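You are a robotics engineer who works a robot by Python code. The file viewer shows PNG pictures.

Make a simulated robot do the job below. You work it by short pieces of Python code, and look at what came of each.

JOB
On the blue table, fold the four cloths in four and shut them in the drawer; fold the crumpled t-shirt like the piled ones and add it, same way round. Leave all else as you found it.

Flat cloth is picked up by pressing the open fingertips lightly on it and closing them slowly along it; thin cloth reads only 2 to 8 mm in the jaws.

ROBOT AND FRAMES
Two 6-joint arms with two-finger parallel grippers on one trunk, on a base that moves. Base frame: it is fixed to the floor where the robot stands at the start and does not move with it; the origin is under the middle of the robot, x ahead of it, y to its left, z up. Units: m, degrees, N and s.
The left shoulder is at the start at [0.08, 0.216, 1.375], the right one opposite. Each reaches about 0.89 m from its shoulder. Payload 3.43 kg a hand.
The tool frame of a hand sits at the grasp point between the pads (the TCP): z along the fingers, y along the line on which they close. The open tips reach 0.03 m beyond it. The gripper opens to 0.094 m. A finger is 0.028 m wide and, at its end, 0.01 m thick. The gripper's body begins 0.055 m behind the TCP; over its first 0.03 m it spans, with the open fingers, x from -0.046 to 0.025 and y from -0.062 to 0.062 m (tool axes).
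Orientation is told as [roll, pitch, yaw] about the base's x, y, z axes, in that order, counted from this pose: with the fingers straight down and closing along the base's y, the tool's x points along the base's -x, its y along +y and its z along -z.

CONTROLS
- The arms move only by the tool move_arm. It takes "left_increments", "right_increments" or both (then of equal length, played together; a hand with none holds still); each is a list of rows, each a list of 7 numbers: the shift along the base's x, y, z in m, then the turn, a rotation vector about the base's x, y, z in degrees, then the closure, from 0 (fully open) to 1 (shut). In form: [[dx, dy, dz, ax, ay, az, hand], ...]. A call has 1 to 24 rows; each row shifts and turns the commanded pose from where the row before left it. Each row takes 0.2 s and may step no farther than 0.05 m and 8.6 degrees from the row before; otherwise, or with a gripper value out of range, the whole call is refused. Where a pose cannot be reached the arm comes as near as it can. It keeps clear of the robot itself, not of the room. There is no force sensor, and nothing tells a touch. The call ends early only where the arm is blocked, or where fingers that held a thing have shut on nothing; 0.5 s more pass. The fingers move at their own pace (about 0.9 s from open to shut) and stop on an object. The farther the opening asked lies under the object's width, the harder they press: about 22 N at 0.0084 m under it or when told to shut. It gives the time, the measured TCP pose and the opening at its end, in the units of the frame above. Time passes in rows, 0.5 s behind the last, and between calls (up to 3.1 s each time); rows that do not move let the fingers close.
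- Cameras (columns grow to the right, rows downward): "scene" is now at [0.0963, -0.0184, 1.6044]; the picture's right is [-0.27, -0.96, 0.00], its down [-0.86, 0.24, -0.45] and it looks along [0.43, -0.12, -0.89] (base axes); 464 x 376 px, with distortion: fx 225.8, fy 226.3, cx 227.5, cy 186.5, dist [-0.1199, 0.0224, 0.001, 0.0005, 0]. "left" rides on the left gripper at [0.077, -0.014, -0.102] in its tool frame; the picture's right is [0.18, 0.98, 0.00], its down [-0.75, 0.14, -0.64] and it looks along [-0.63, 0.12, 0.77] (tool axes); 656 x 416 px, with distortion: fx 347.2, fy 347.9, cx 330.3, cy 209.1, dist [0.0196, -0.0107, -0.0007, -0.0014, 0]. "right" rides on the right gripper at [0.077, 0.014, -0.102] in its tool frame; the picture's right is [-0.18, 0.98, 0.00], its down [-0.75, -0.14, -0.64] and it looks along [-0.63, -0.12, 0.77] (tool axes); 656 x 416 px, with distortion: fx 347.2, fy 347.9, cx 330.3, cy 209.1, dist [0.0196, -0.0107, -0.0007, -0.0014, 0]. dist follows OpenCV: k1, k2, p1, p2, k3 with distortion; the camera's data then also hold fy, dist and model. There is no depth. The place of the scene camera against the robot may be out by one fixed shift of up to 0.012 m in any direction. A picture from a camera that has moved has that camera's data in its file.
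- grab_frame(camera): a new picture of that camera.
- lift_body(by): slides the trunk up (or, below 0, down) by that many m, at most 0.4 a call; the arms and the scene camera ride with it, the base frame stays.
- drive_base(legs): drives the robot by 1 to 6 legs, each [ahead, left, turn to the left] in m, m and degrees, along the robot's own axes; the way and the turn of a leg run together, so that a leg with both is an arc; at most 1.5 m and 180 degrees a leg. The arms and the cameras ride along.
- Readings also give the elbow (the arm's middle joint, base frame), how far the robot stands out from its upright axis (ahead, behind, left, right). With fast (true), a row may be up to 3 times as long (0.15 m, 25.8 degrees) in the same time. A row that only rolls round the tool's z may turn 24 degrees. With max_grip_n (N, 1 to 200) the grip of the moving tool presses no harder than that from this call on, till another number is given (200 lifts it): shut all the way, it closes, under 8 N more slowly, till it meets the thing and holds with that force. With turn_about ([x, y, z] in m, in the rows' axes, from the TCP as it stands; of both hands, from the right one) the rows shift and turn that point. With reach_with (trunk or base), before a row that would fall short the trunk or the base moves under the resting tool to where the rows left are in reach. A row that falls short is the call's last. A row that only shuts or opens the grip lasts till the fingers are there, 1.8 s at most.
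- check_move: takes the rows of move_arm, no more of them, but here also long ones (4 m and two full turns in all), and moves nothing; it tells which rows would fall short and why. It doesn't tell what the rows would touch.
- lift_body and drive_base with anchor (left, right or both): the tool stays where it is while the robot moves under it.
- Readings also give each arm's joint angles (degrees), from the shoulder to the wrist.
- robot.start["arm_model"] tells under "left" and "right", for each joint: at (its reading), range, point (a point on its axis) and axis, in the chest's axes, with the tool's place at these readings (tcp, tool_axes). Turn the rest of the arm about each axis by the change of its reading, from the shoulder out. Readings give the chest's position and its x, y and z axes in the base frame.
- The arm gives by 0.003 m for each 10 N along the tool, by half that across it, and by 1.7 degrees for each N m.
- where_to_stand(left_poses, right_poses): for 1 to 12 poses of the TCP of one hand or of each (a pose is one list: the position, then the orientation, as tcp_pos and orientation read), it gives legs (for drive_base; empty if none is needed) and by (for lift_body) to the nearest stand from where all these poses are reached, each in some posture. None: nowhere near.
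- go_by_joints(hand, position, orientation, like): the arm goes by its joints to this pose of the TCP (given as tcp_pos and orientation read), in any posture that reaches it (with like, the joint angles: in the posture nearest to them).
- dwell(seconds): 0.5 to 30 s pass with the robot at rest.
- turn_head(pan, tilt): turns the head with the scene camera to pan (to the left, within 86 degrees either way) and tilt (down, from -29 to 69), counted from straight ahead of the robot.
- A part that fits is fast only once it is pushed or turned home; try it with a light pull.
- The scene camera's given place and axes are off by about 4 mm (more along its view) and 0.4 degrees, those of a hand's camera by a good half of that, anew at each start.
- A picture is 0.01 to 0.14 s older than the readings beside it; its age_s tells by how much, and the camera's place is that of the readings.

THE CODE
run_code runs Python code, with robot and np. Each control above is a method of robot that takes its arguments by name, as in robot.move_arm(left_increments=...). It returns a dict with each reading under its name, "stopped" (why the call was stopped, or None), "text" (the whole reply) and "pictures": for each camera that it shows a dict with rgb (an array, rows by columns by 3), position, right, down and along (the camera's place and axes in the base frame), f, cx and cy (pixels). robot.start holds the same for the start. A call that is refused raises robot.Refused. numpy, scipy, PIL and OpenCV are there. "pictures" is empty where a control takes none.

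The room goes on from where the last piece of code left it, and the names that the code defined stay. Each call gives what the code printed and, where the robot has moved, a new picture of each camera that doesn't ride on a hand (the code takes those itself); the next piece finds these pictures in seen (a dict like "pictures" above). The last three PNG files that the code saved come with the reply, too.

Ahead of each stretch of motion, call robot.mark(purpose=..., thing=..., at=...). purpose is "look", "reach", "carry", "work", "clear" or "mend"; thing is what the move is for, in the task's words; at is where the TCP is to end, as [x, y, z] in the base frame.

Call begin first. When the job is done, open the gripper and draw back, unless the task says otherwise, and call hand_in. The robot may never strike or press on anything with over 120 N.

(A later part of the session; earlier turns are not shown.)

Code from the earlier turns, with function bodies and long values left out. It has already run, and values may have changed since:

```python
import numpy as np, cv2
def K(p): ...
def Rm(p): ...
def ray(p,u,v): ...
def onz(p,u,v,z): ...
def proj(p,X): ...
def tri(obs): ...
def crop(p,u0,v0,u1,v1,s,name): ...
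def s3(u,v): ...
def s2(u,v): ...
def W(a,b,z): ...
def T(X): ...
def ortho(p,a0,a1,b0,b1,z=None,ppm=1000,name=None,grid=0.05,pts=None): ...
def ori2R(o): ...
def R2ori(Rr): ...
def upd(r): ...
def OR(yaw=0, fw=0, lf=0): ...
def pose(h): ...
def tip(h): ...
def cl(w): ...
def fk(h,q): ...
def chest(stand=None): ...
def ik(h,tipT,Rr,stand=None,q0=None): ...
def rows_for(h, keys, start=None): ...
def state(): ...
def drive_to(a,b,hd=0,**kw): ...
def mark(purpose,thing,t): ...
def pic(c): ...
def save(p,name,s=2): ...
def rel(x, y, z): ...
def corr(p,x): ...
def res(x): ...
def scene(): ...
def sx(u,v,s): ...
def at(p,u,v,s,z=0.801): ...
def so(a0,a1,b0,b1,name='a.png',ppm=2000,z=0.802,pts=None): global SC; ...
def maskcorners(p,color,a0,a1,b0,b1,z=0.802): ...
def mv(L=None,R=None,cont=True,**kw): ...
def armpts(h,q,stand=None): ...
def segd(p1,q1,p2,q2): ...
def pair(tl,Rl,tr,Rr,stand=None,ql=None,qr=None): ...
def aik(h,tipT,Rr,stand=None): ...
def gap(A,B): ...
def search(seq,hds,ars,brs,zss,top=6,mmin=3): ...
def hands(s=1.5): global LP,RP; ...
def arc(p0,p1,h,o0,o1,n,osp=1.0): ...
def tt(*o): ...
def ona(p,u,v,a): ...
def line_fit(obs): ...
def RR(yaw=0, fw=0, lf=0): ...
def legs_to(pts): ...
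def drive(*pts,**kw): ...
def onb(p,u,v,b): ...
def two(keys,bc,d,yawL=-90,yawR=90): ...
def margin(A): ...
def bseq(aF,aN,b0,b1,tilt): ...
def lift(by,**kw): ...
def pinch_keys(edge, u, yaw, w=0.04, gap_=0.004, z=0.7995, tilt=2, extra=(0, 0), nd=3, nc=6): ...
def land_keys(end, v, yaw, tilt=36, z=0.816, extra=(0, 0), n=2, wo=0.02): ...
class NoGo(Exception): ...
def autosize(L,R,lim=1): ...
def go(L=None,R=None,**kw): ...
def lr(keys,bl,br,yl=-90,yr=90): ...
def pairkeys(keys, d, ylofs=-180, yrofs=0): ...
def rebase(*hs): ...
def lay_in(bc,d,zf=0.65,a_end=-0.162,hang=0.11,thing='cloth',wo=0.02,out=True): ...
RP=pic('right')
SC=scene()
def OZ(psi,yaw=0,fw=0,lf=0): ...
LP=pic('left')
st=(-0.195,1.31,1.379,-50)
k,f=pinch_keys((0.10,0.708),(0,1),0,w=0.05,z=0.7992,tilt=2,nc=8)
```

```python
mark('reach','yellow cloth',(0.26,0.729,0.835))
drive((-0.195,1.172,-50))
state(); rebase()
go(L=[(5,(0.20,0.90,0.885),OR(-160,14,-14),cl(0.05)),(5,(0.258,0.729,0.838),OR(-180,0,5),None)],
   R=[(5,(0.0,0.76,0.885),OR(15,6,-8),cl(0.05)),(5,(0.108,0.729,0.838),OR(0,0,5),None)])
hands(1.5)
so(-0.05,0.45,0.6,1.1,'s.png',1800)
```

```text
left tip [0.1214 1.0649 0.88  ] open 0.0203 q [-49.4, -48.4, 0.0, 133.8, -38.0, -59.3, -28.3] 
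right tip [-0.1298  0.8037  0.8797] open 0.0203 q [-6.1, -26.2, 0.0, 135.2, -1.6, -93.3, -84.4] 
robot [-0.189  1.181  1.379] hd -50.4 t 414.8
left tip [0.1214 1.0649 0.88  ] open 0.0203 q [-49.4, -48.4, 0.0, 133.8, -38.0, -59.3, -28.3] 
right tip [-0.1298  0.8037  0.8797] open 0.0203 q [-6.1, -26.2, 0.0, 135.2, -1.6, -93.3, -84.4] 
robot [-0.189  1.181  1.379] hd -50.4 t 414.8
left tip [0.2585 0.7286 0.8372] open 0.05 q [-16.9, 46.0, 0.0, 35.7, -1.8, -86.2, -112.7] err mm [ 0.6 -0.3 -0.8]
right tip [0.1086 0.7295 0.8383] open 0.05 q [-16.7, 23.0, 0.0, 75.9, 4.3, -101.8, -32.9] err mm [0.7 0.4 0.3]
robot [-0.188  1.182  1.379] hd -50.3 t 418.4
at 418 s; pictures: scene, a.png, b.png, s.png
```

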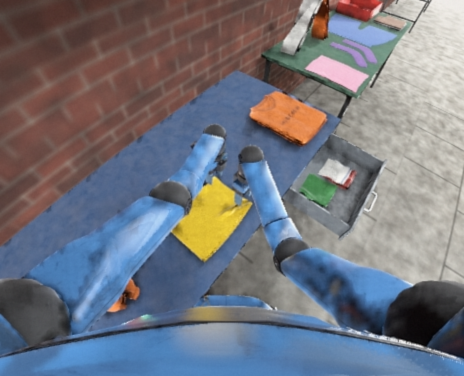

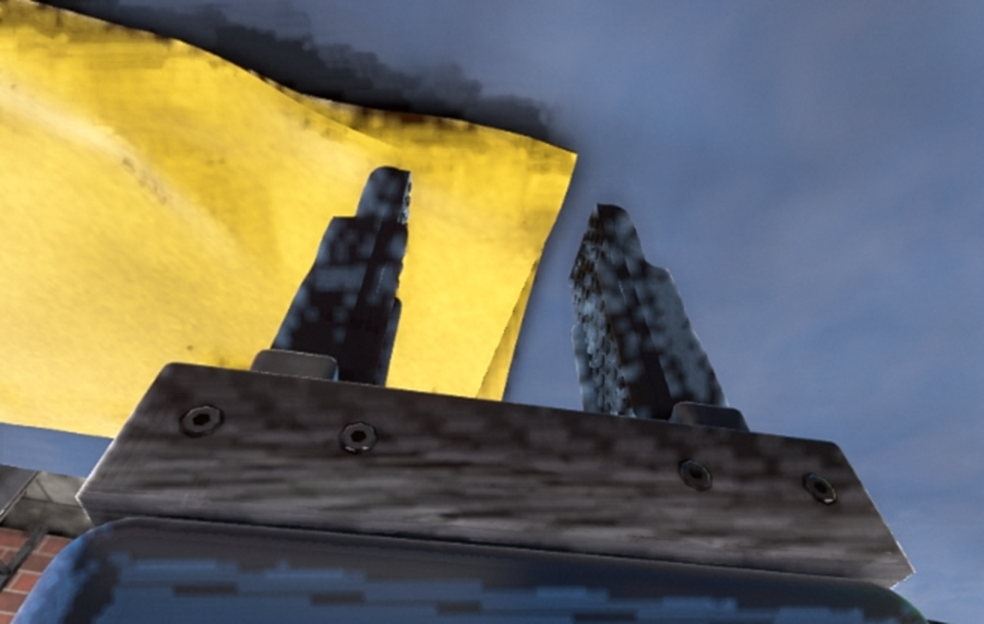

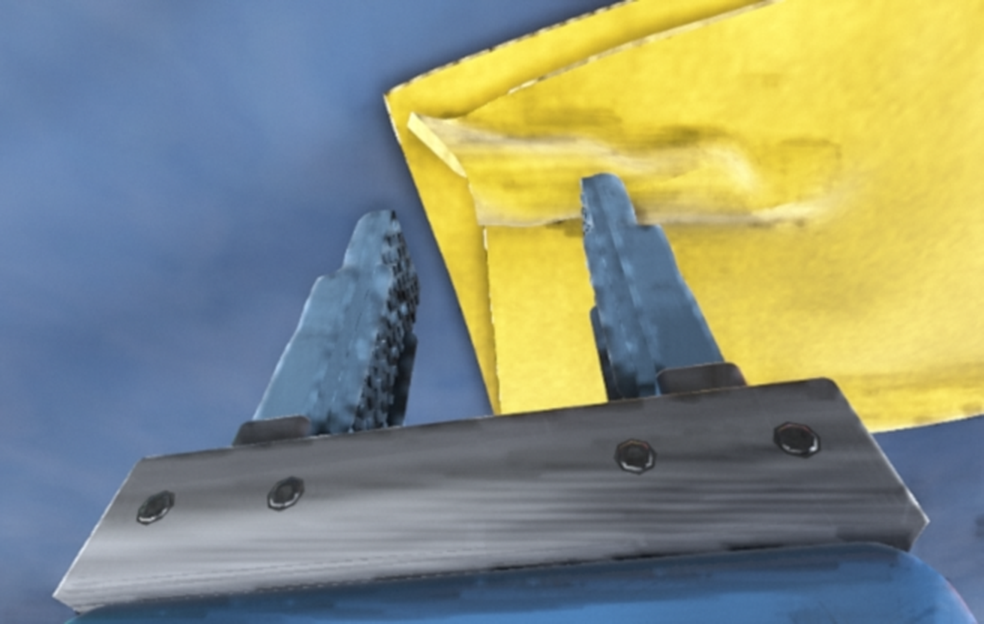

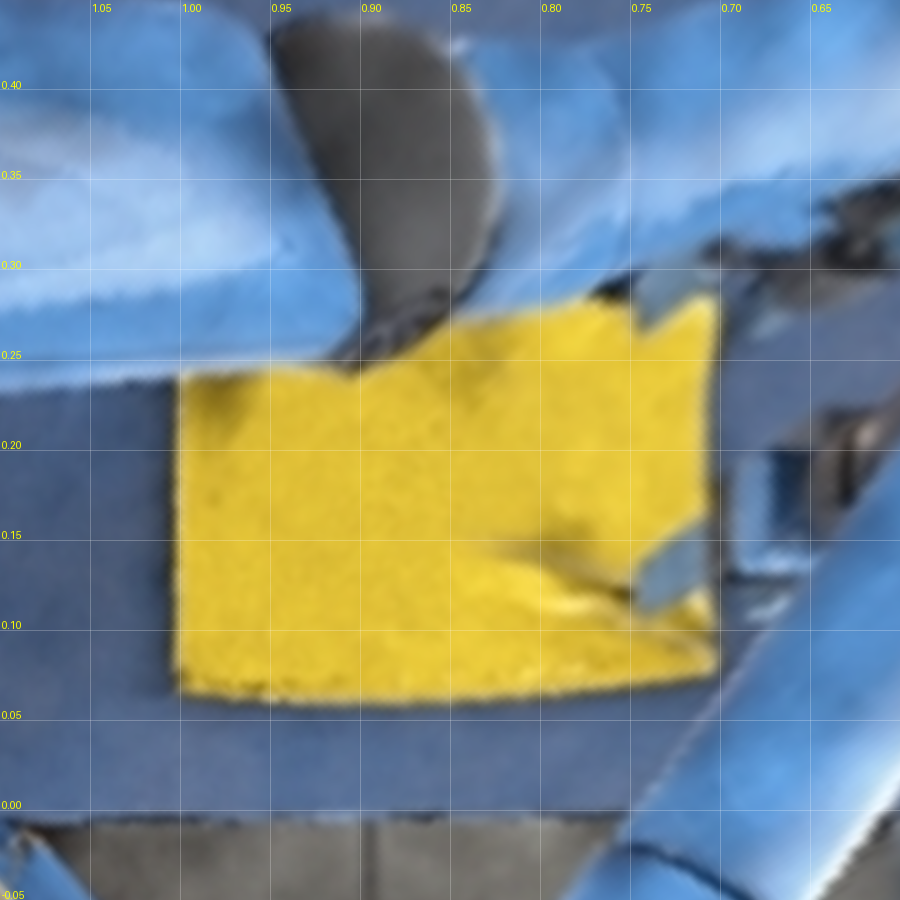

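```python
for u,v,z in [(385,96,0.803),(440,260,0.803),(495,412,0.803),(412,115,0.81),(468,176,0.818),(485,228,0.812),(490,320,0.807),(480,108,0.807)]: print('R',u,v,np.round(at(RP,u,v,1.5,z),4))
for u,v,z in [(577,155,0.807),(540,255,0.805),(505,398,0.803),(478,398,0.807),(450,120,0.807)]: print('L',u,v,np.round(at(LP,u,v,1.5,z),4))
```

```text
R 385 96 [0.0769 0.7047 0.803 ]
R 440 260 [0.1384 0.706  0.803 ]
R 495 412 [0.231 0.71  0.803]
R 412 115 [0.0819 0.712  0.81  ]
R 468 176 [0.101  0.7246 0.818 ]
R 485 228 [0.1237 0.7259 0.812 ]
R 490 320 [0.1692 0.7192 0.807 ]
R 480 108 [0.0852 0.7325 0.807 ]
L 577 155 [0.2728 0.7079 0.807 ]
L 540 255 [0.2325 0.7103 0.805 ]
L 505 398 [0.15   0.7076 0.803 ]
L 478 398 [0.151  0.7203 0.807 ]
L 450 120 [0.2752 0.7492 0.807 ]
at 418 s; pictures: none, as the robot has not moved
```

```python
kl,fl=pinch_keys((0.252,0.708),(0,1),-180,w=0.055,z=0.8012,tilt=6,nc=8)
kr,fr=pinch_keys((0.110,0.705),(0,1),0,w=0.055,z=0.8012,tilt=6,nc=8)
print(fl,fr)
mark('reach','yellow cloth',(fl[0],fl[1],0.80))
go(L=kl,R=kr)
o=(robot.dwell.__name__ if False else None)
mark('work','yellow cloth',(0.25,0.775,0.845))
go(L=[(3,(fl[0],fl[1]+0.015,0.845),OR(-180,0,-4),None)],R=[(3,(fr[0],fr[1]+0.015,0.845),OR(0,0,-4),None)])
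hands(1.5)
so(-0.05,0.45,0.6,1.1,'s.png',1800)
```

```text
[0.252 0.755] [0.11  0.752]
15 rows: left hand would fall short: row 3 (row 3: the arm is stretched; short by 0.004 m and 0.0 degrees; another posture of the arm reaches the last pose; with reach_with the robot looks for a place from which the rows are in reach)

Traceback (most recent call last):
  File "code133", line 5, in <module>
    go(L=kl,R=kr)
    ~~^^^^^^^^^^^
  File "code77", line 16, in go
    L,R=autosize(L,R,3 if kw.get('fast') else 1); return _go(L=L,R=R,**kw)
                                                         ~~~^^^^^^^^^^^^^^
  File "code71", line 7, in go
    if 'every row' not in r['text']: print(b.getvalue()); raise NoGo('not moved')
                                                          ^^^^^^^^^^^^^^^^^^^^^^^
NoGo: not moved
at 418 s; pictures: scene
```

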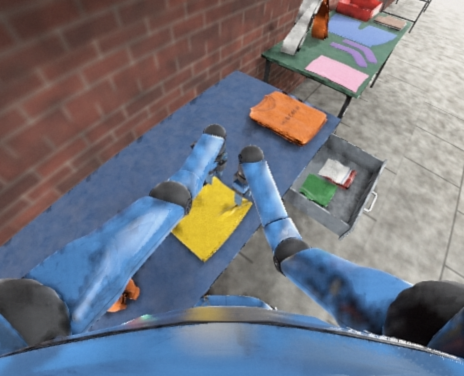

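```python
mark('reach','yellow cloth',(fl[0],fl[1],0.80))
lift(-0.018); rebase()
go(L=kl,R=kr)
mark('work','yellow cloth',(0.25,0.775,0.845))
go(L=[(3,(fl[0],fl[1]+0.015,0.845),OR(-180,0,-4),None)],R=[(3,(fr[0],fr[1]+0.015,0.845),OR(0,0,-4),None)])
hands(1.5)
so(-0.05,0.45,0.6,1.1,'s.png',1800)
```

```text
left tip [0.258  0.7294 0.8197] open 0.05 q [-16.9, 45.9, 0.0, 35.8, -1.8, -86.3, -112.7] 
right tip [0.1084 0.7298 0.821 ] open 0.05 q [-16.7, 23.0, 0.0, 75.9, 4.3, -101.7, -32.9] 
robot [-0.188  1.182  1.362] hd -50.3 t 419.3
left tip [0.2518 0.7532 0.8057] open 0.0088 q [-16.7, 40.6, 0.0, 43.1, -2.1, -89.3, -112.6] err mm [-0.1 -1.8  2.5]
right tip [0.1115 0.7498 0.8074] open 0.0164 q [-18.5, 21.4, 0.0, 75.7, 5.1, -99.7, -31.1] err mm [ 1.3 -2.   4.3]
robot [-0.189  1.183  1.362] hd -50.3 t 422.7
left tip [0.252  0.7696 0.8449] open 0.0088 q [-14.3, 28.1, 0.0, 72.0, 1.8, -96.8, -114.7] err mm [ 0.1 -0.5 -0.1]
right tip [0.1111 0.7666 0.8448] open 0.0101 q [-24.7, 17.3, 0.0, 88.7, -3.9, -104.1, -26.8] err mm [ 1.1 -0.3 -0.2]
robot [-0.188  1.181  1.362] hd -50.3 t 424.0
at 424 s; pictures: scene, a.png, b.png, s.png
```

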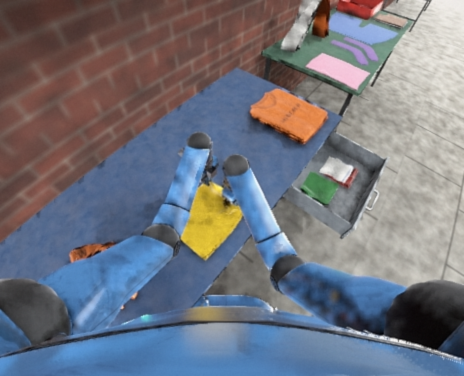

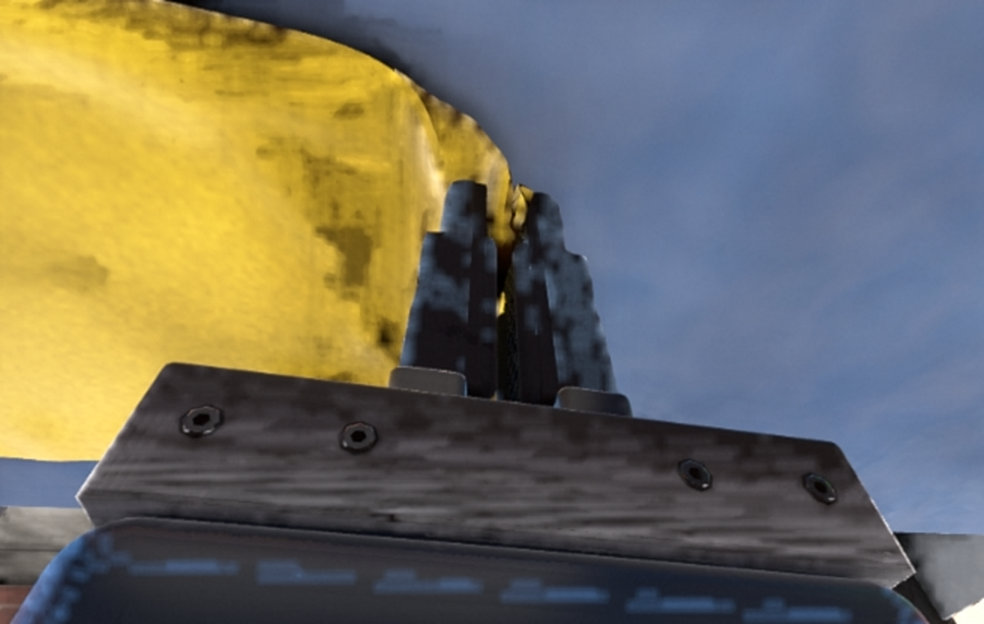

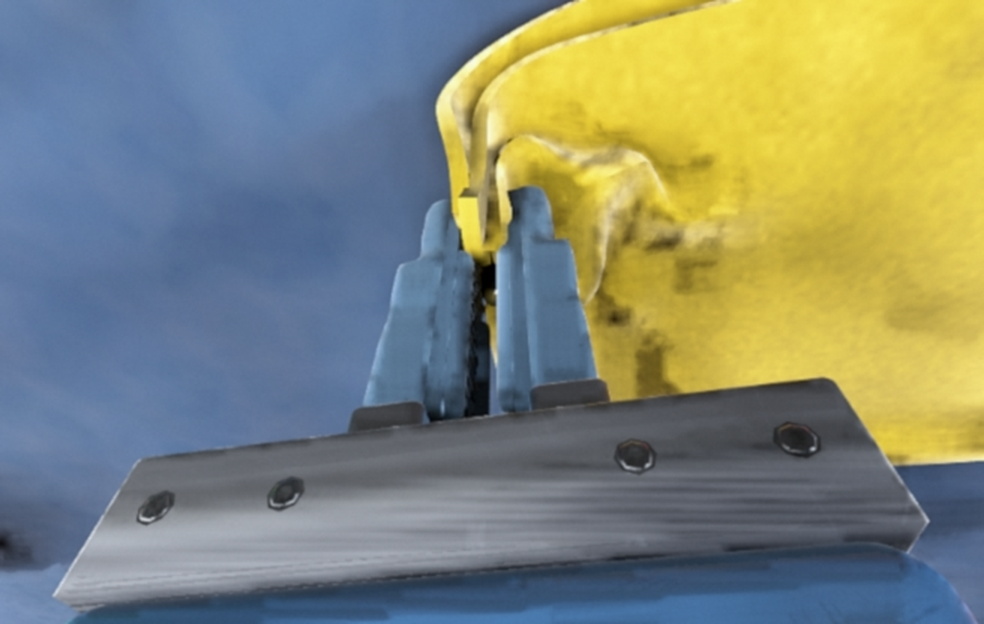

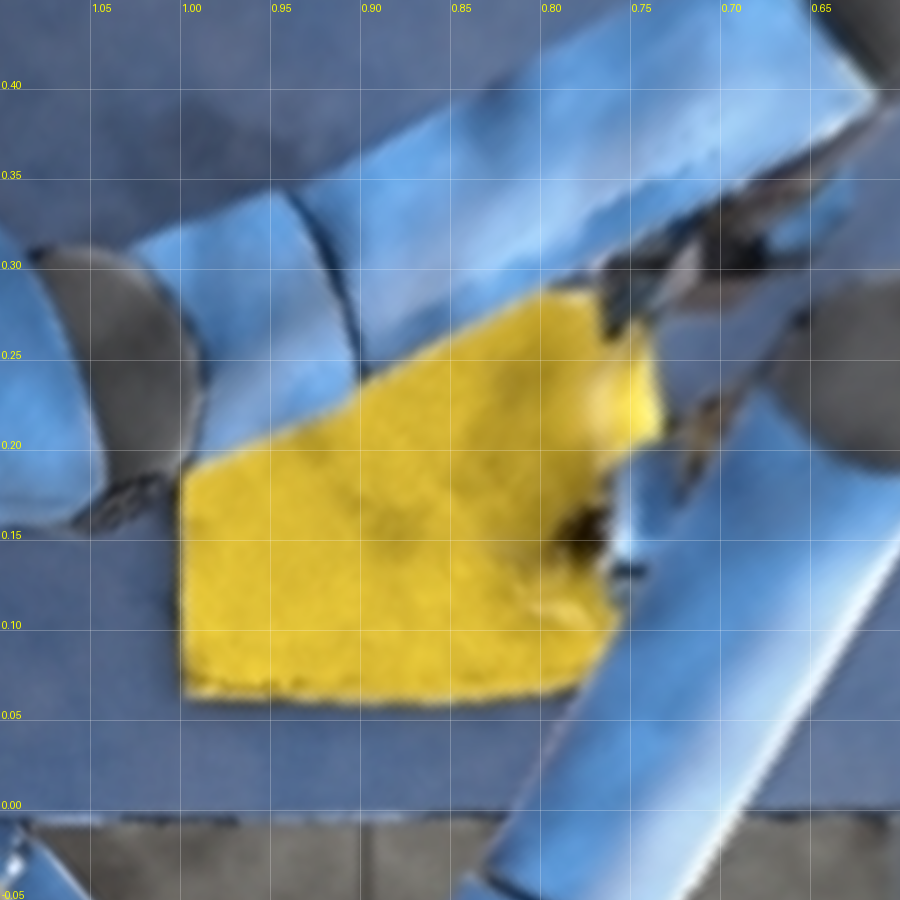

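```python
mark('work','yellow cloth',(0.25,0.97,0.826))
go(L=[(3,(0.254,0.81,0.868),OR(-180,0,-18),None)],R=[(3,(0.108,0.808,0.868),OR(0,0,-18),None)],quiet=True)
drive((-0.188,1.181+0.125,-50))
state(); rebase()
hands(1.5)
so(-0.05,0.45,0.7,1.2,'s.png',1800)
```

```text
left tip [0.2573 0.9388 0.8686] open 0.0084 q [-8.9, 14.5, 0.0, 95.0, 9.0, -94.2, -118.9] 
right tip [0.1135 0.9363 0.8689] open 0.0091 q [-36.5, 12.1, 0.0, 98.4, -18.1, -104.7, -19.5] 
robot [-0.187  1.308  1.362] hd -50.0 t 427.2
left tip [0.2573 0.9388 0.8686] open 0.0084 q [-8.9, 14.5, 0.0, 95.0, 9.0, -94.2, -118.9] 
right tip [0.1135 0.9363 0.8689] open 0.0091 q [-36.5, 12.1, 0.0, 98.4, -18.1, -104.7, -19.5] 
robot [-0.187  1.308  1.362] hd -50.0 t 427.2
at 427 s; pictures: scene, a.png, b.png, s.png
```

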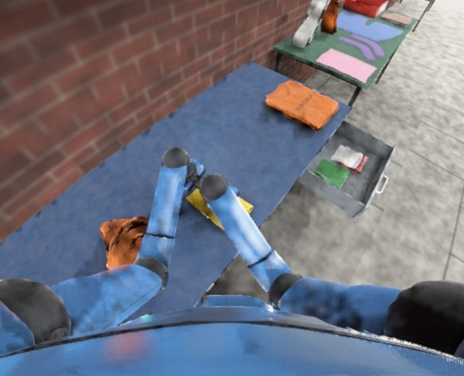

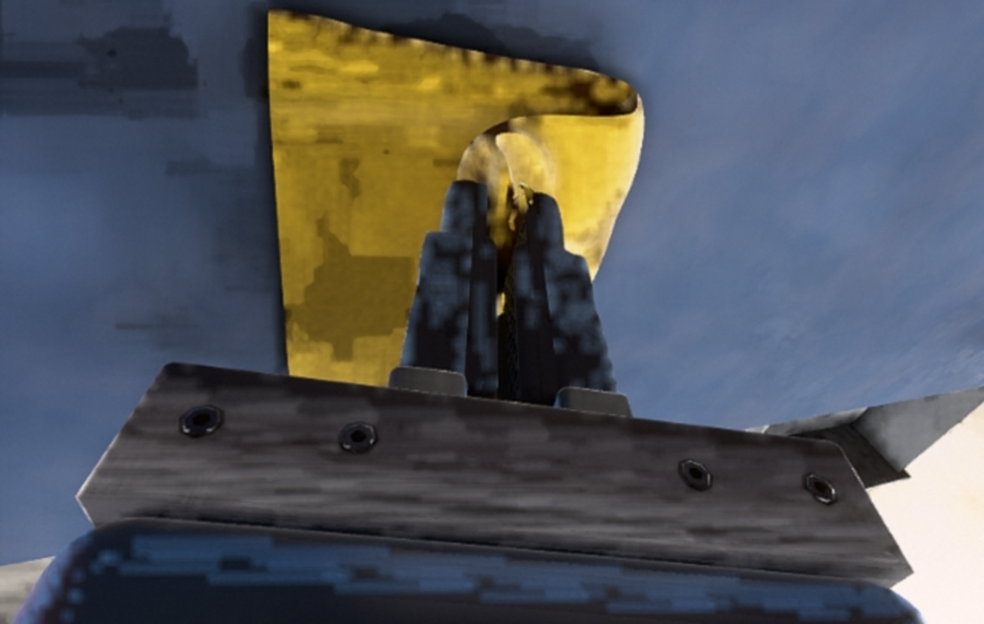

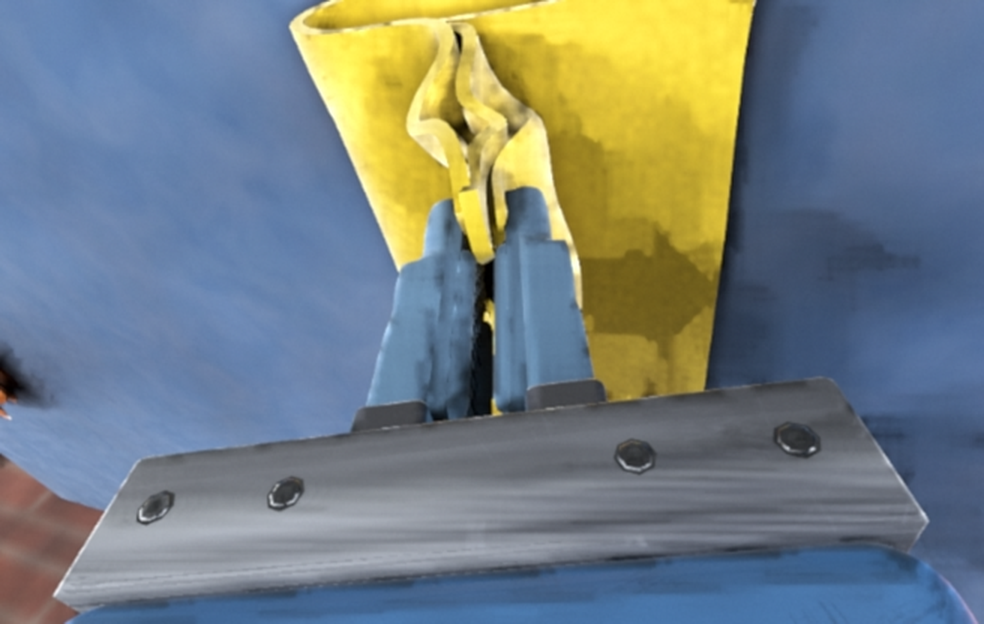

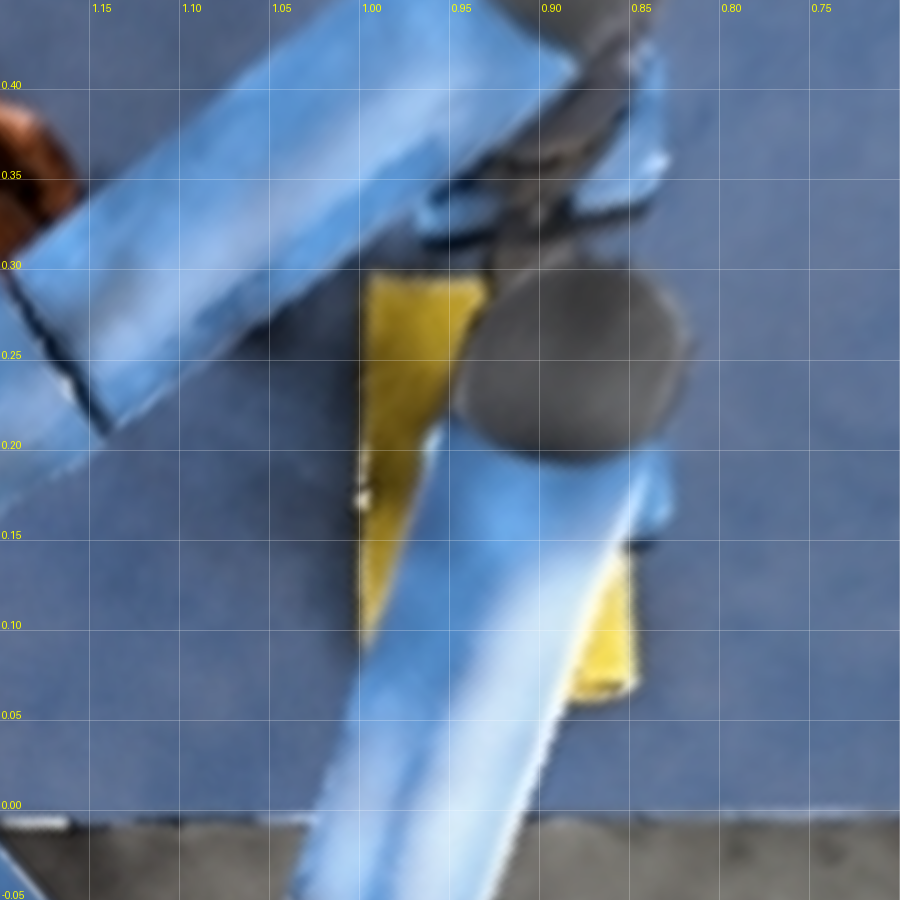

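```python
print(np.round(at(LP,643,110,1.5,0.812),3),np.round(at(LP,270,10,1.5,0.808),3),np.round(at(RP,292,25,1.5,0.812),3),np.round(at(RP,750,20,1.5,0.805),3))
go(L=[(4,(0.260,0.976,0.829),OR(-180,0,-38),None)],R=[(4,(0.107,0.976,0.829),OR(0,0,-36),None)])
hands(1.5)
```

```text
[0.276 0.863 0.812] [0.292 0.996 0.808] [0.066 0.848 0.812] [0.083 1.001 0.805]
left tip [0.2576 0.9762 0.8293] open 0.0084 q [0.7, -0.9, 0.0, 100.5, 25.0, -71.2, -132.9] err mm [-2.3  0.1  0.5]
right tip [0.1099 0.9762 0.8307] open 0.0091 q [-50.9, 8.2, 0.0, 90.5, -36.4, -97.0, -4.4] err mm [2.5 0.2 1.6]
robot [-0.187  1.308  1.362] hd -50.0 t 428.4
at 428 s; pictures: scene, a.png, b.png
```

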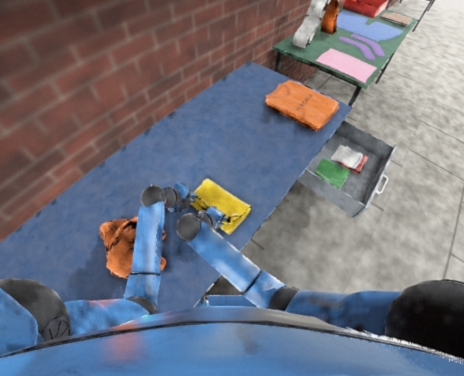

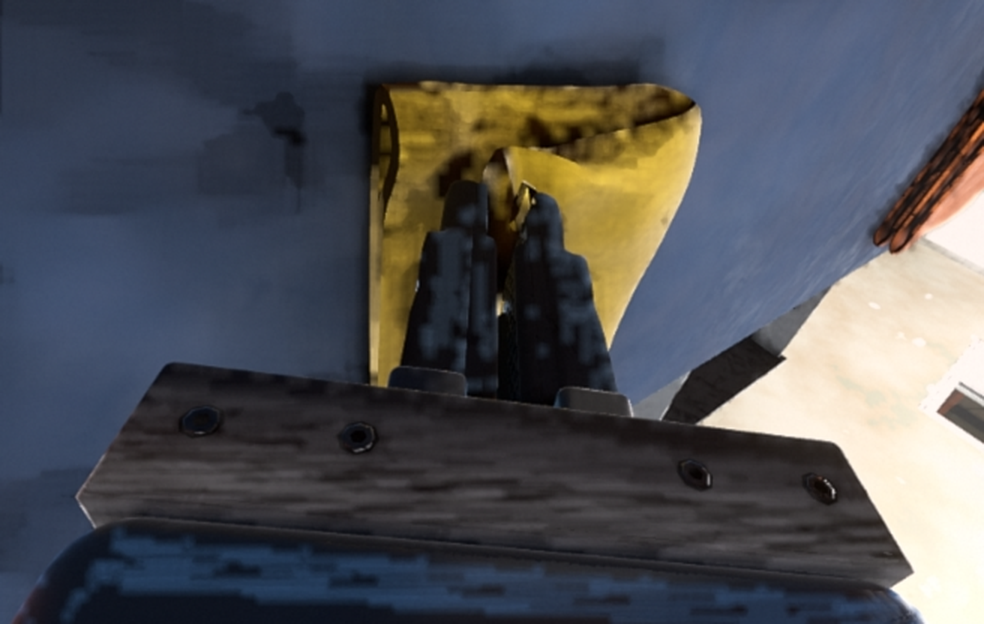

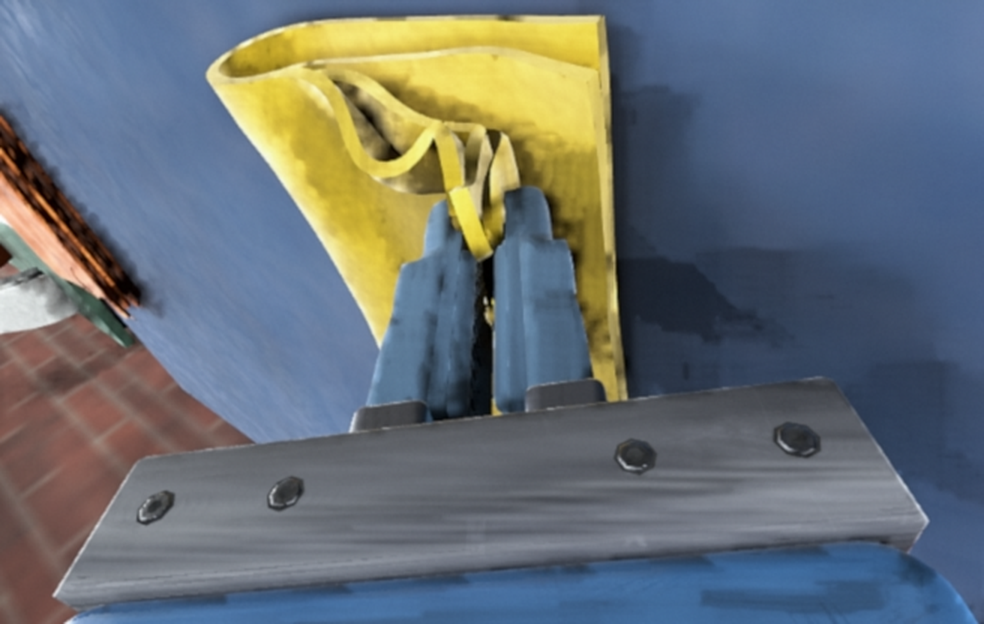

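```python
print(np.round(at(LP,700,112,1.5,0.814),3),np.round(at(LP,378,85,1.5,0.808),3),np.round(at(RP,207,75,1.5,0.814),3),np.round(at(RP,605,16,1.5,0.803),3))
mark('clear','yellow cloth',(0.26,1.02,0.875))
go(L=[(3,(0.258,0.979,0.830),None,cl(0.028)),(3,(0.260,1.018,0.852),OR(-180,0,-40),None),(2,(0.262,1.02,0.89),OR(-180,0,-32),None)],
   R=[(3,(0.109,0.979,0.830),None,cl(0.028)),(3,(0.100,1.018,0.852),OR(0,0,-36),None),(2,(0.085,1.0,0.885),OR(0,4,-30),None)])
hands(1.5)
so(-0.05,0.45,0.7,1.2,'s.png',1800)
```

```text
[0.278 0.866 0.814] [0.291 1.004 0.808] [0.077 0.815 0.814] [0.063 0.999 0.803]
left tip [0.2626 1.0193 0.8899] open 0.0283 q [3.8, -1.6, 0.0, 114.7, 21.3, -88.6, -129.6] err mm [ 0.4 -0.7 -0.1]
right tip [0.0848 0.9994 0.8848] open 0.028 q [-51.5, 3.8, 0.0, 108.2, -31.4, -105.9, -8.7] err mm [-0.2 -0.6 -0.2]
robot [-0.186  1.307  1.362] hd -50.0 t 430.6
at 431 s; pictures: scene, a.png, b.png, s.png
```

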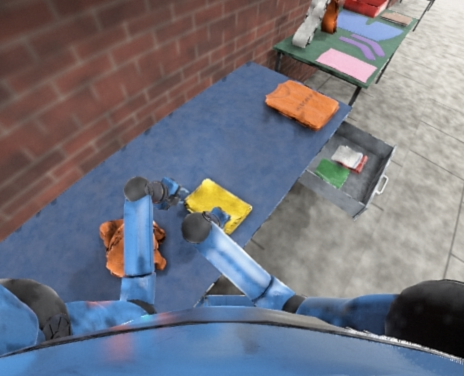

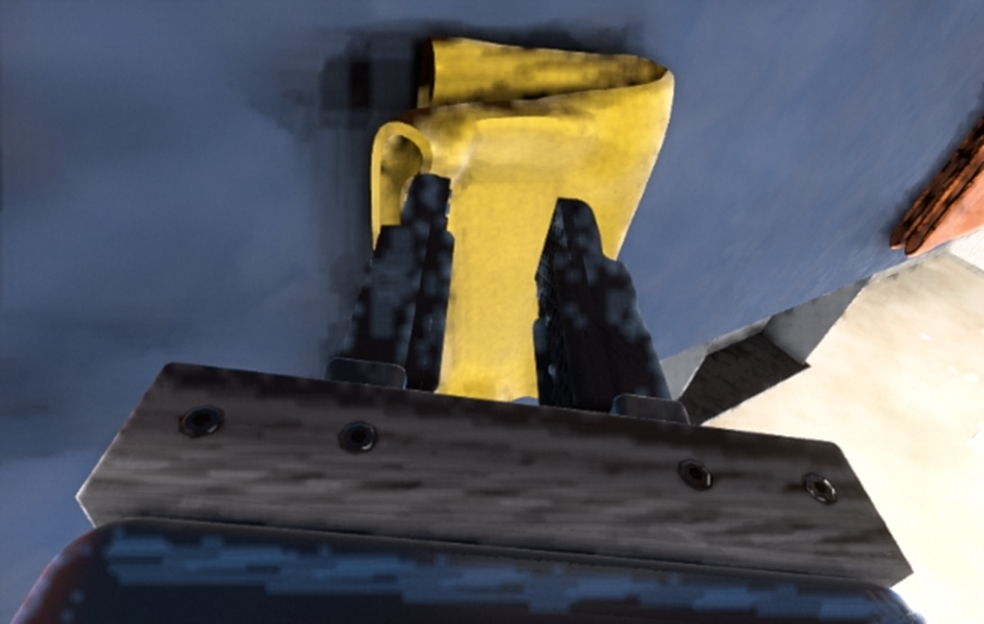

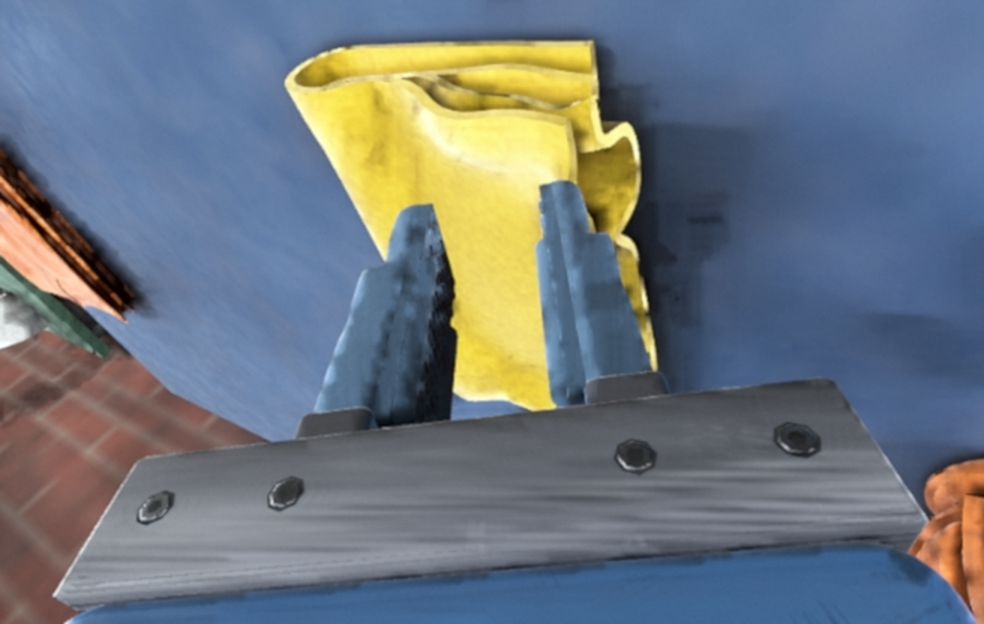

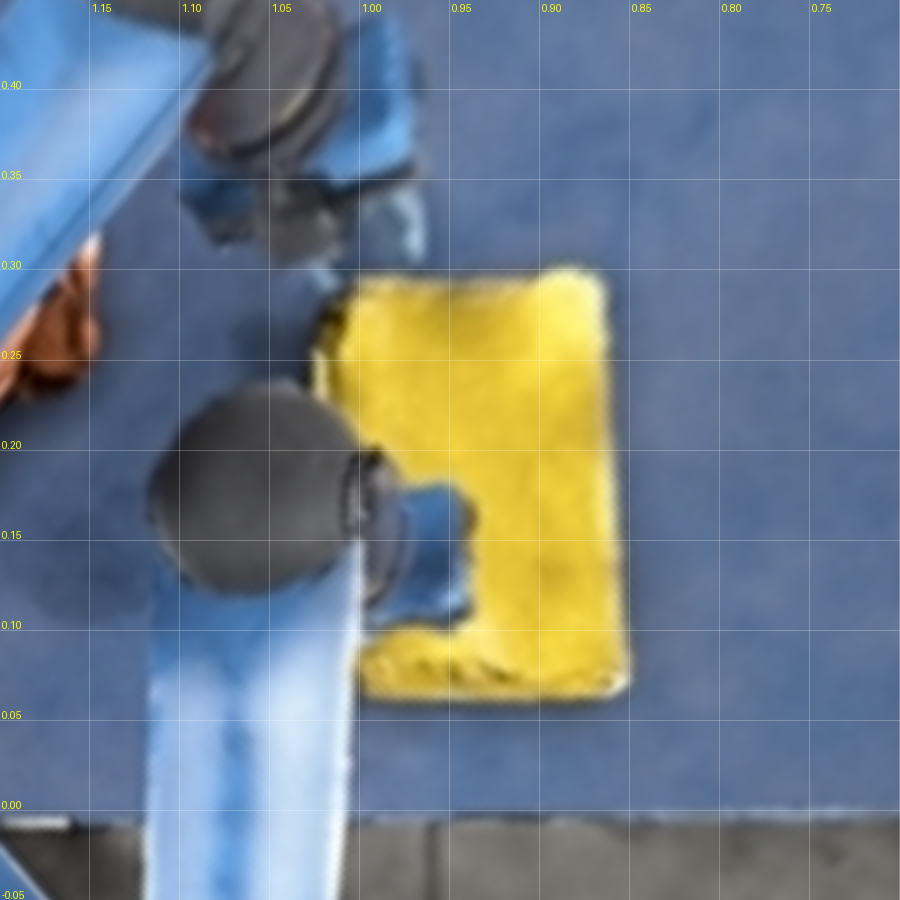

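```python
rebase()
kl,fl=pinch_keys((0.242,0.862),(0,1),-180,w=0.06,gap_=0.005,z=0.805,tilt=9,nc=8)
kr,fr=pinch_keys((0.116,0.853),(0,1),0,w=0.06,gap_=0.005,z=0.805,tilt=9,nc=8)
for x in kl: print(x[0],np.round(x[1],4),x[3])
for h,k in (('left',kl),('right',kr)):
    A=aik(h,k[2][1],k[0][2]); print(None if A is None else (np.round(A['q']),margin(A)))
mark('reach','yellow cloth',(0.242,0.887,0.805))
go(L=[(6,(0.242,0.887,0.85),kl[0][2],cl(0.06))],R=[(6,(0.116,0.878,0.85),kr[0][2],cl(0.06))])
hands(1.5)
```

```text
2 [0.242 0.887 0.811] 0.36170212765957455
1 [0.242 0.887 0.806] None
1 [0.242 0.887 0.805] None
8 [0.242 0.913 0.805] 1.0
1 [0.242  0.913  0.8053] None
2 [0.242 0.913 0.807] None
(array([ -18.,   41.,   43.,   -3.,  -92., -111.]), np.float64(22.578801941666164))
(array([ -17.,   23.,   73.,    8., -101.,  -31.]), np.float64(14.497991974972493))
left tip [0.2414 0.8868 0.8506] open 0.0605 q [-18.4, 39.2, 0.0, 53.5, -3.3, -101.4, -112.2] err mm [-0.5 -0.3  0.6]
right tip [0.1156 0.8778 0.8503] open 0.0598 q [-17.3, 23.3, 0.0, 80.3, 8.1, -108.4, -30.5] err mm [-0.4 -0.4  0.3]
robot [-0.187  1.307  1.362] hd -50.0 t 432.4
at 432 s; pictures: scene, a.png, b.png
```

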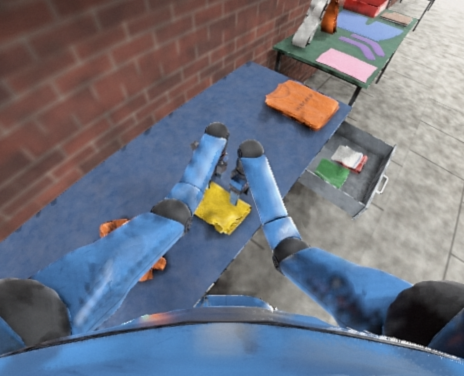

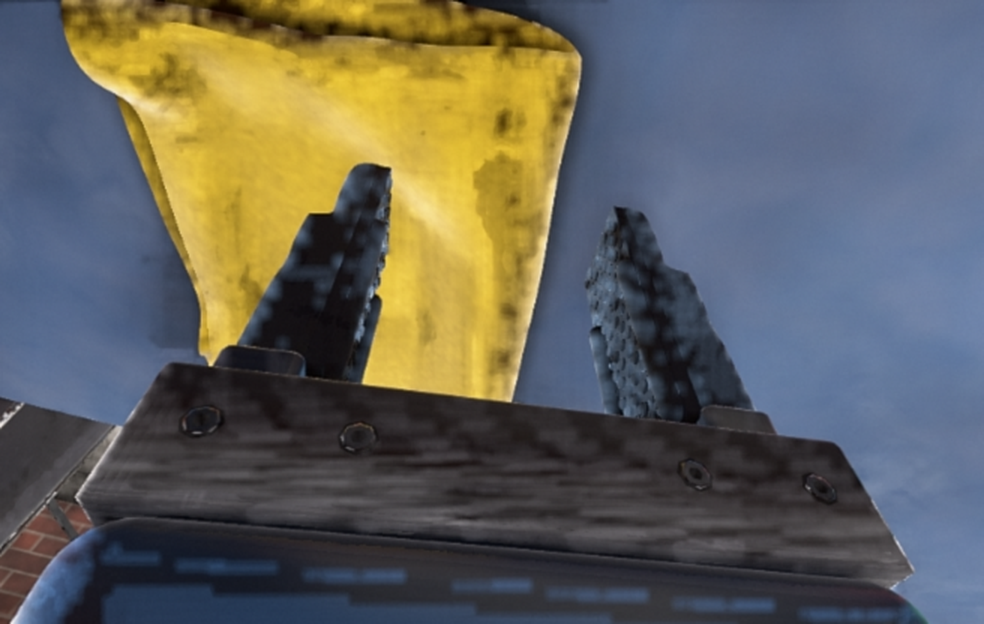

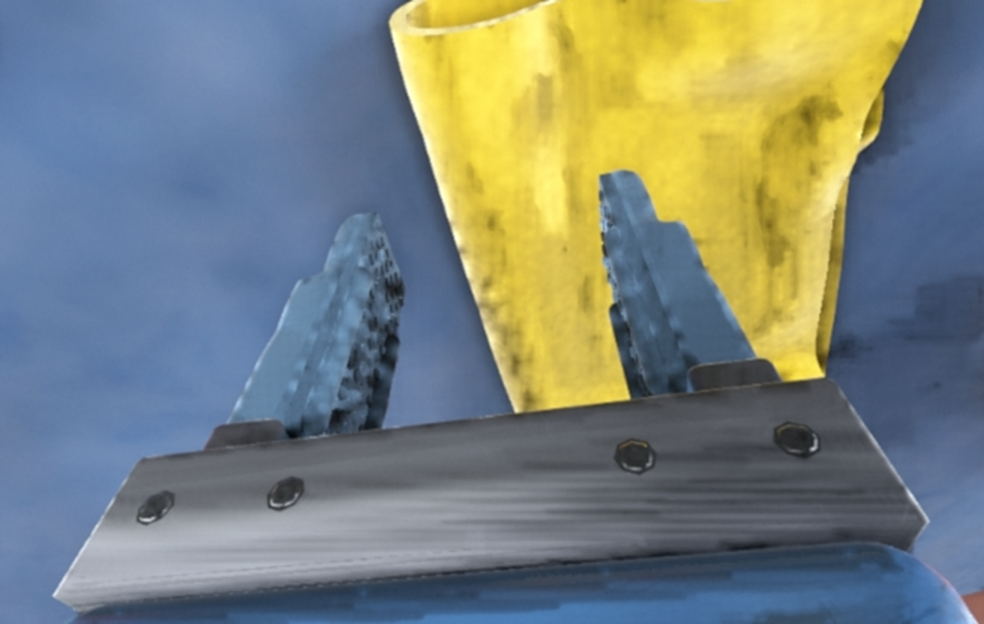

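```python
for u,v in [(390,25),(440,190),(513,410)]: print('R',np.round(at(RP,u,v,1.5,0.813),4))
for u,v in [(582,62),(555,200),(513,400)]: print('L',np.round(at(LP,u,v,1.5,0.813),4))
```

```text
R [0.0659 0.8628 0.813 ]
R [0.1179 0.8639 0.813 ]
R [0.2406 0.8695 0.813 ]
L [0.2807 0.8743 0.813 ]
L [0.236  0.8709 0.813 ]
L [0.1304 0.8641 0.813 ]
at 432 s; pictures: none, as the robot has not moved
```

```python
kl,fl=pinch_keys((0.242,0.870),(0,1),-180,w=0.06,gap_=0.004,z=0.805,tilt=9,nc=8)
kr,fr=pinch_keys((0.116,0.863),(0,1),0,w=0.06,gap_=0.004,z=0.805,tilt=9,nc=8)
go(L=kl,R=kr)
mark('carry','yellow cloth',(0.24,0.93,0.85))
go(L=[(3,(fl[0],fl[1]+0.008,0.852),OR(-180,0,-2),None)],R=[(3,(fr[0],fr[1]+0.008,0.852),OR(0,0,-2),None)])
hands(1.5)
```

```text
left tip [0.2408 0.9188 0.8111] open 0.0189 q [-17.2, 32.9, 0.0, 57.3, -3.5, -98.7, -113.2] err mm [-1.2 -3.3  4.1]
right tip [0.1179 0.9128 0.8111] open 0.0164 q [-20.9, 19.8, 0.0, 78.5, 8.4, -102.3, -28.0] err mm [ 1.7 -2.3  4.1]
robot [-0.188  1.307  1.362] hd -50.0 t 435.9
left tip [0.2407 0.9291 0.8517] open 0.0178 q [-14.7, 23.7, 0.0, 80.4, 1.2, -102.9, -115.4] err mm [-1.  -1.1 -0.3]
right tip [0.117  0.922  0.8521] open 0.015 q [-26.8, 16.7, 0.0, 91.1, -1.6, -107.0, -23.5] err mm [ 0.9 -1.2  0.1]
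robot [-0.187  1.306  1.362] hd -50.0 t 437.0
at 437 s; pictures: scene, a.png, b.png
```

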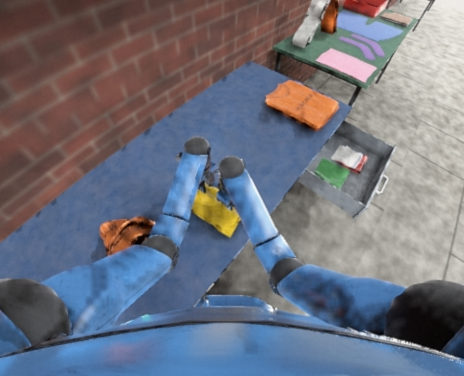

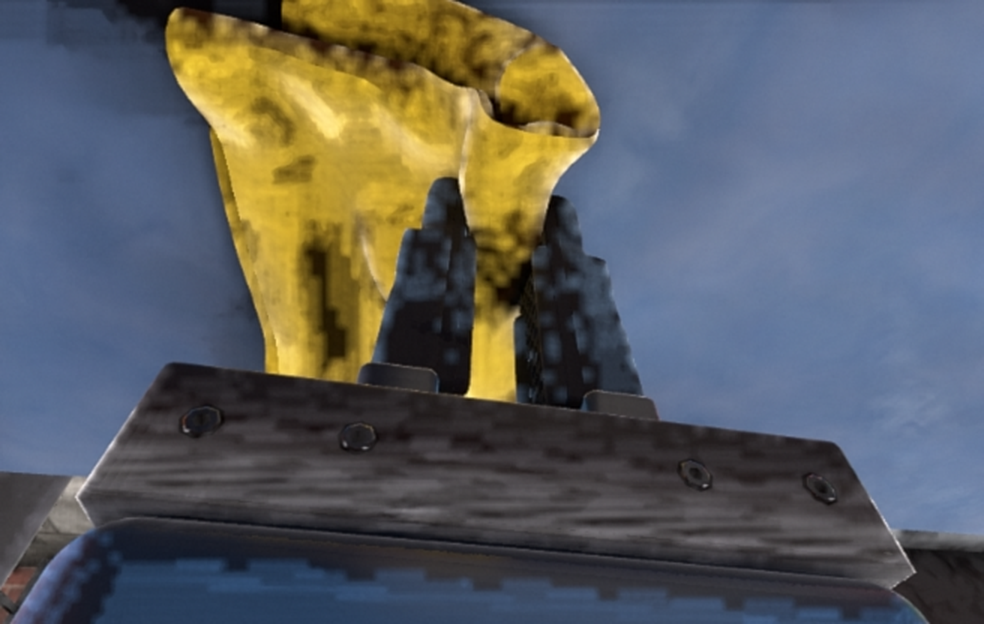

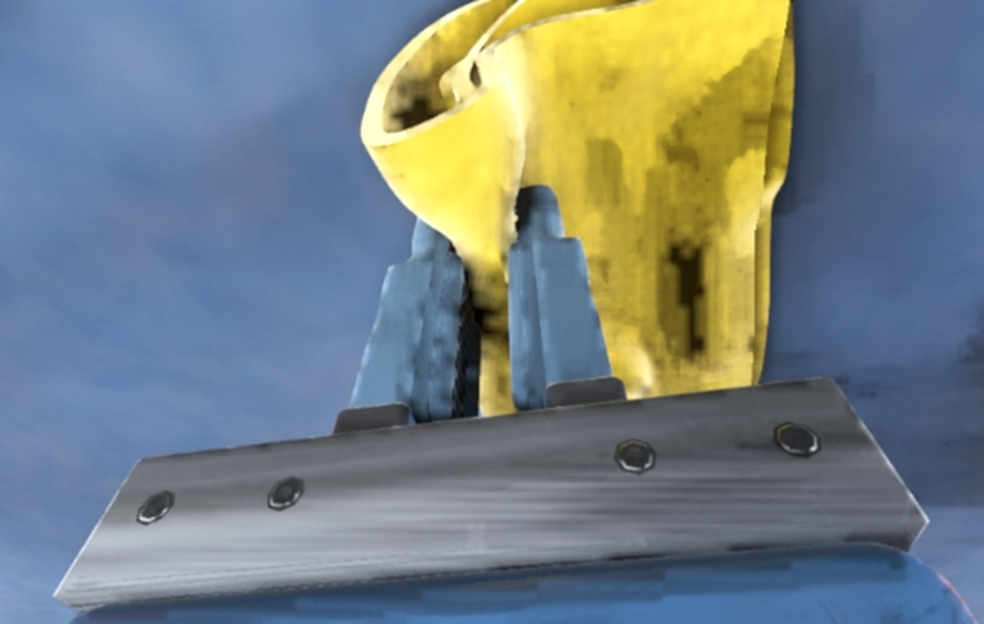

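```python
d=0.125
def pk(c,ang,fw):
    u=np.array([np.cos(np.radians(ang)),np.sin(np.radians(ang)),0])
    # forward of the pair = ang-90
    RL=OZ(ang-90,-90,fw); RRr=OZ(ang-90,90,fw)
    return (np.array(c)+u*d/2,RL),(np.array(c)-u*d/2,RRr)
c1=(0.175,0.935,0.90); c2=rel(0.48,0,0.95)
(l1,r1),(l2,r2)=pk(c1,10,16),pk(c2,40,30)
print(np.round(c2,3), np.abs(pk(c1,0,0)[0][1]-OR(-180,0,0)).max())
mark('carry','yellow cloth',(-0.09,0.25,0.95))
go(L=[(3,l1[0],l1[1],None),(5,l2[0],l2[1],None)],R=[(3,r1[0],r1[1],None),(5,r2[0],r2[1],None)])
hands(1.5)
```

```text
[0.122 0.939 0.95 ] 3.3306690738754696e-16
left tip [0.1679 0.9781 0.9507] open 0.0164 q [-28.5, 0.6, 0.0, 124.8, -13.6, -98.0, -66.9] err mm [-2.1 -1.1  0.7]
right tip [0.0742 0.8982 0.9504] open 0.0143 q [-28.2, 0.7, 0.0, 124.7, -13.6, -98.2, -67.1] err mm [-0.2 -1.   0.4]
robot [-0.188  1.307  1.362] hd -50.0 t 439.1
at 440 s; pictures: scene, a.png, b.png
```

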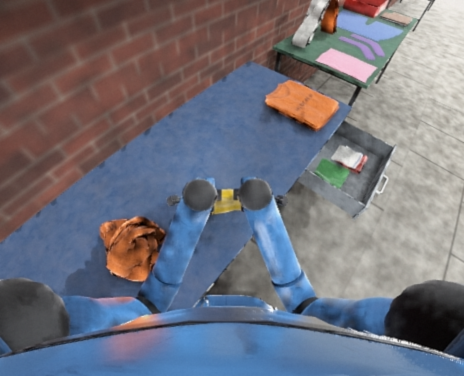

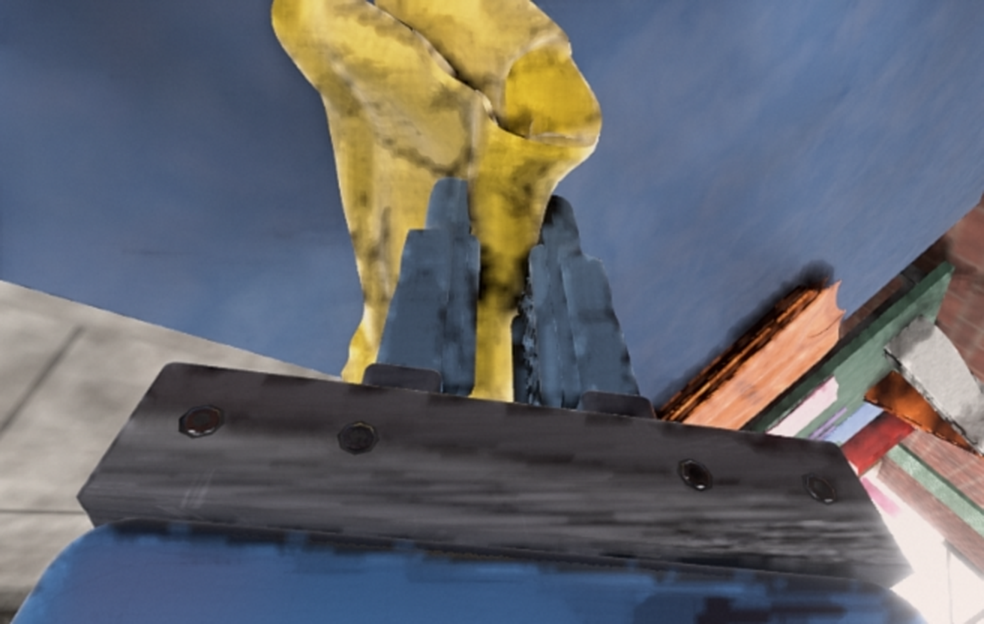

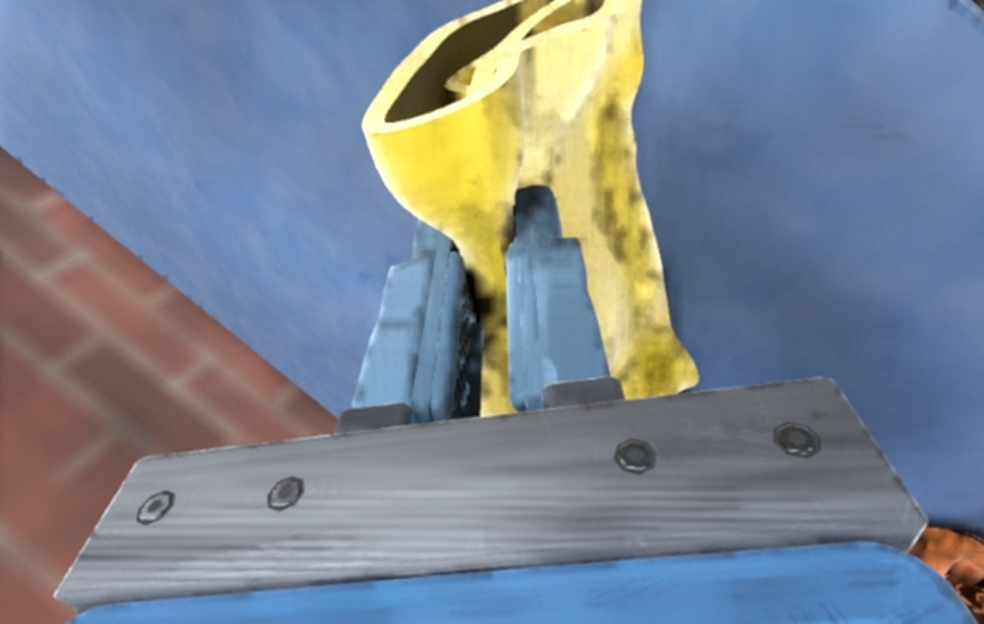

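```python
drive((-0.58,0.85,-15),(-0.57,0.29,0))
state(); rebase()
so(-0.35,0.1,0.0,0.6,'s.png',1800,z=0.66)
hands(1.5)
```

```text
left tip [-0.0824  0.3589  0.95  ] open 0.0154 q [-28.3, 0.7, 0.0, 124.7, -13.5, -98.0, -67.2] 
right tip [-0.0807  0.2353  0.9499] open 0.0136 q [-28.4, 0.8, 0.0, 124.6, -13.9, -98.3, -67.1] 
robot [-0.562  0.291  1.362] hd 0.9 t 447.9
left tip [-0.0824  0.3589  0.95  ] open 0.0154 q [-28.3, 0.7, 0.0, 124.7, -13.5, -98.0, -67.2] 
right tip [-0.0807  0.2353  0.9499] open 0.0136 q [-28.4, 0.8, 0.0, 124.6, -13.9, -98.3, -67.1] 
robot [-0.562  0.291  1.362] hd 0.9 t 447.9
at 449 s; pictures: scene, s.png, a.png, b.png
```

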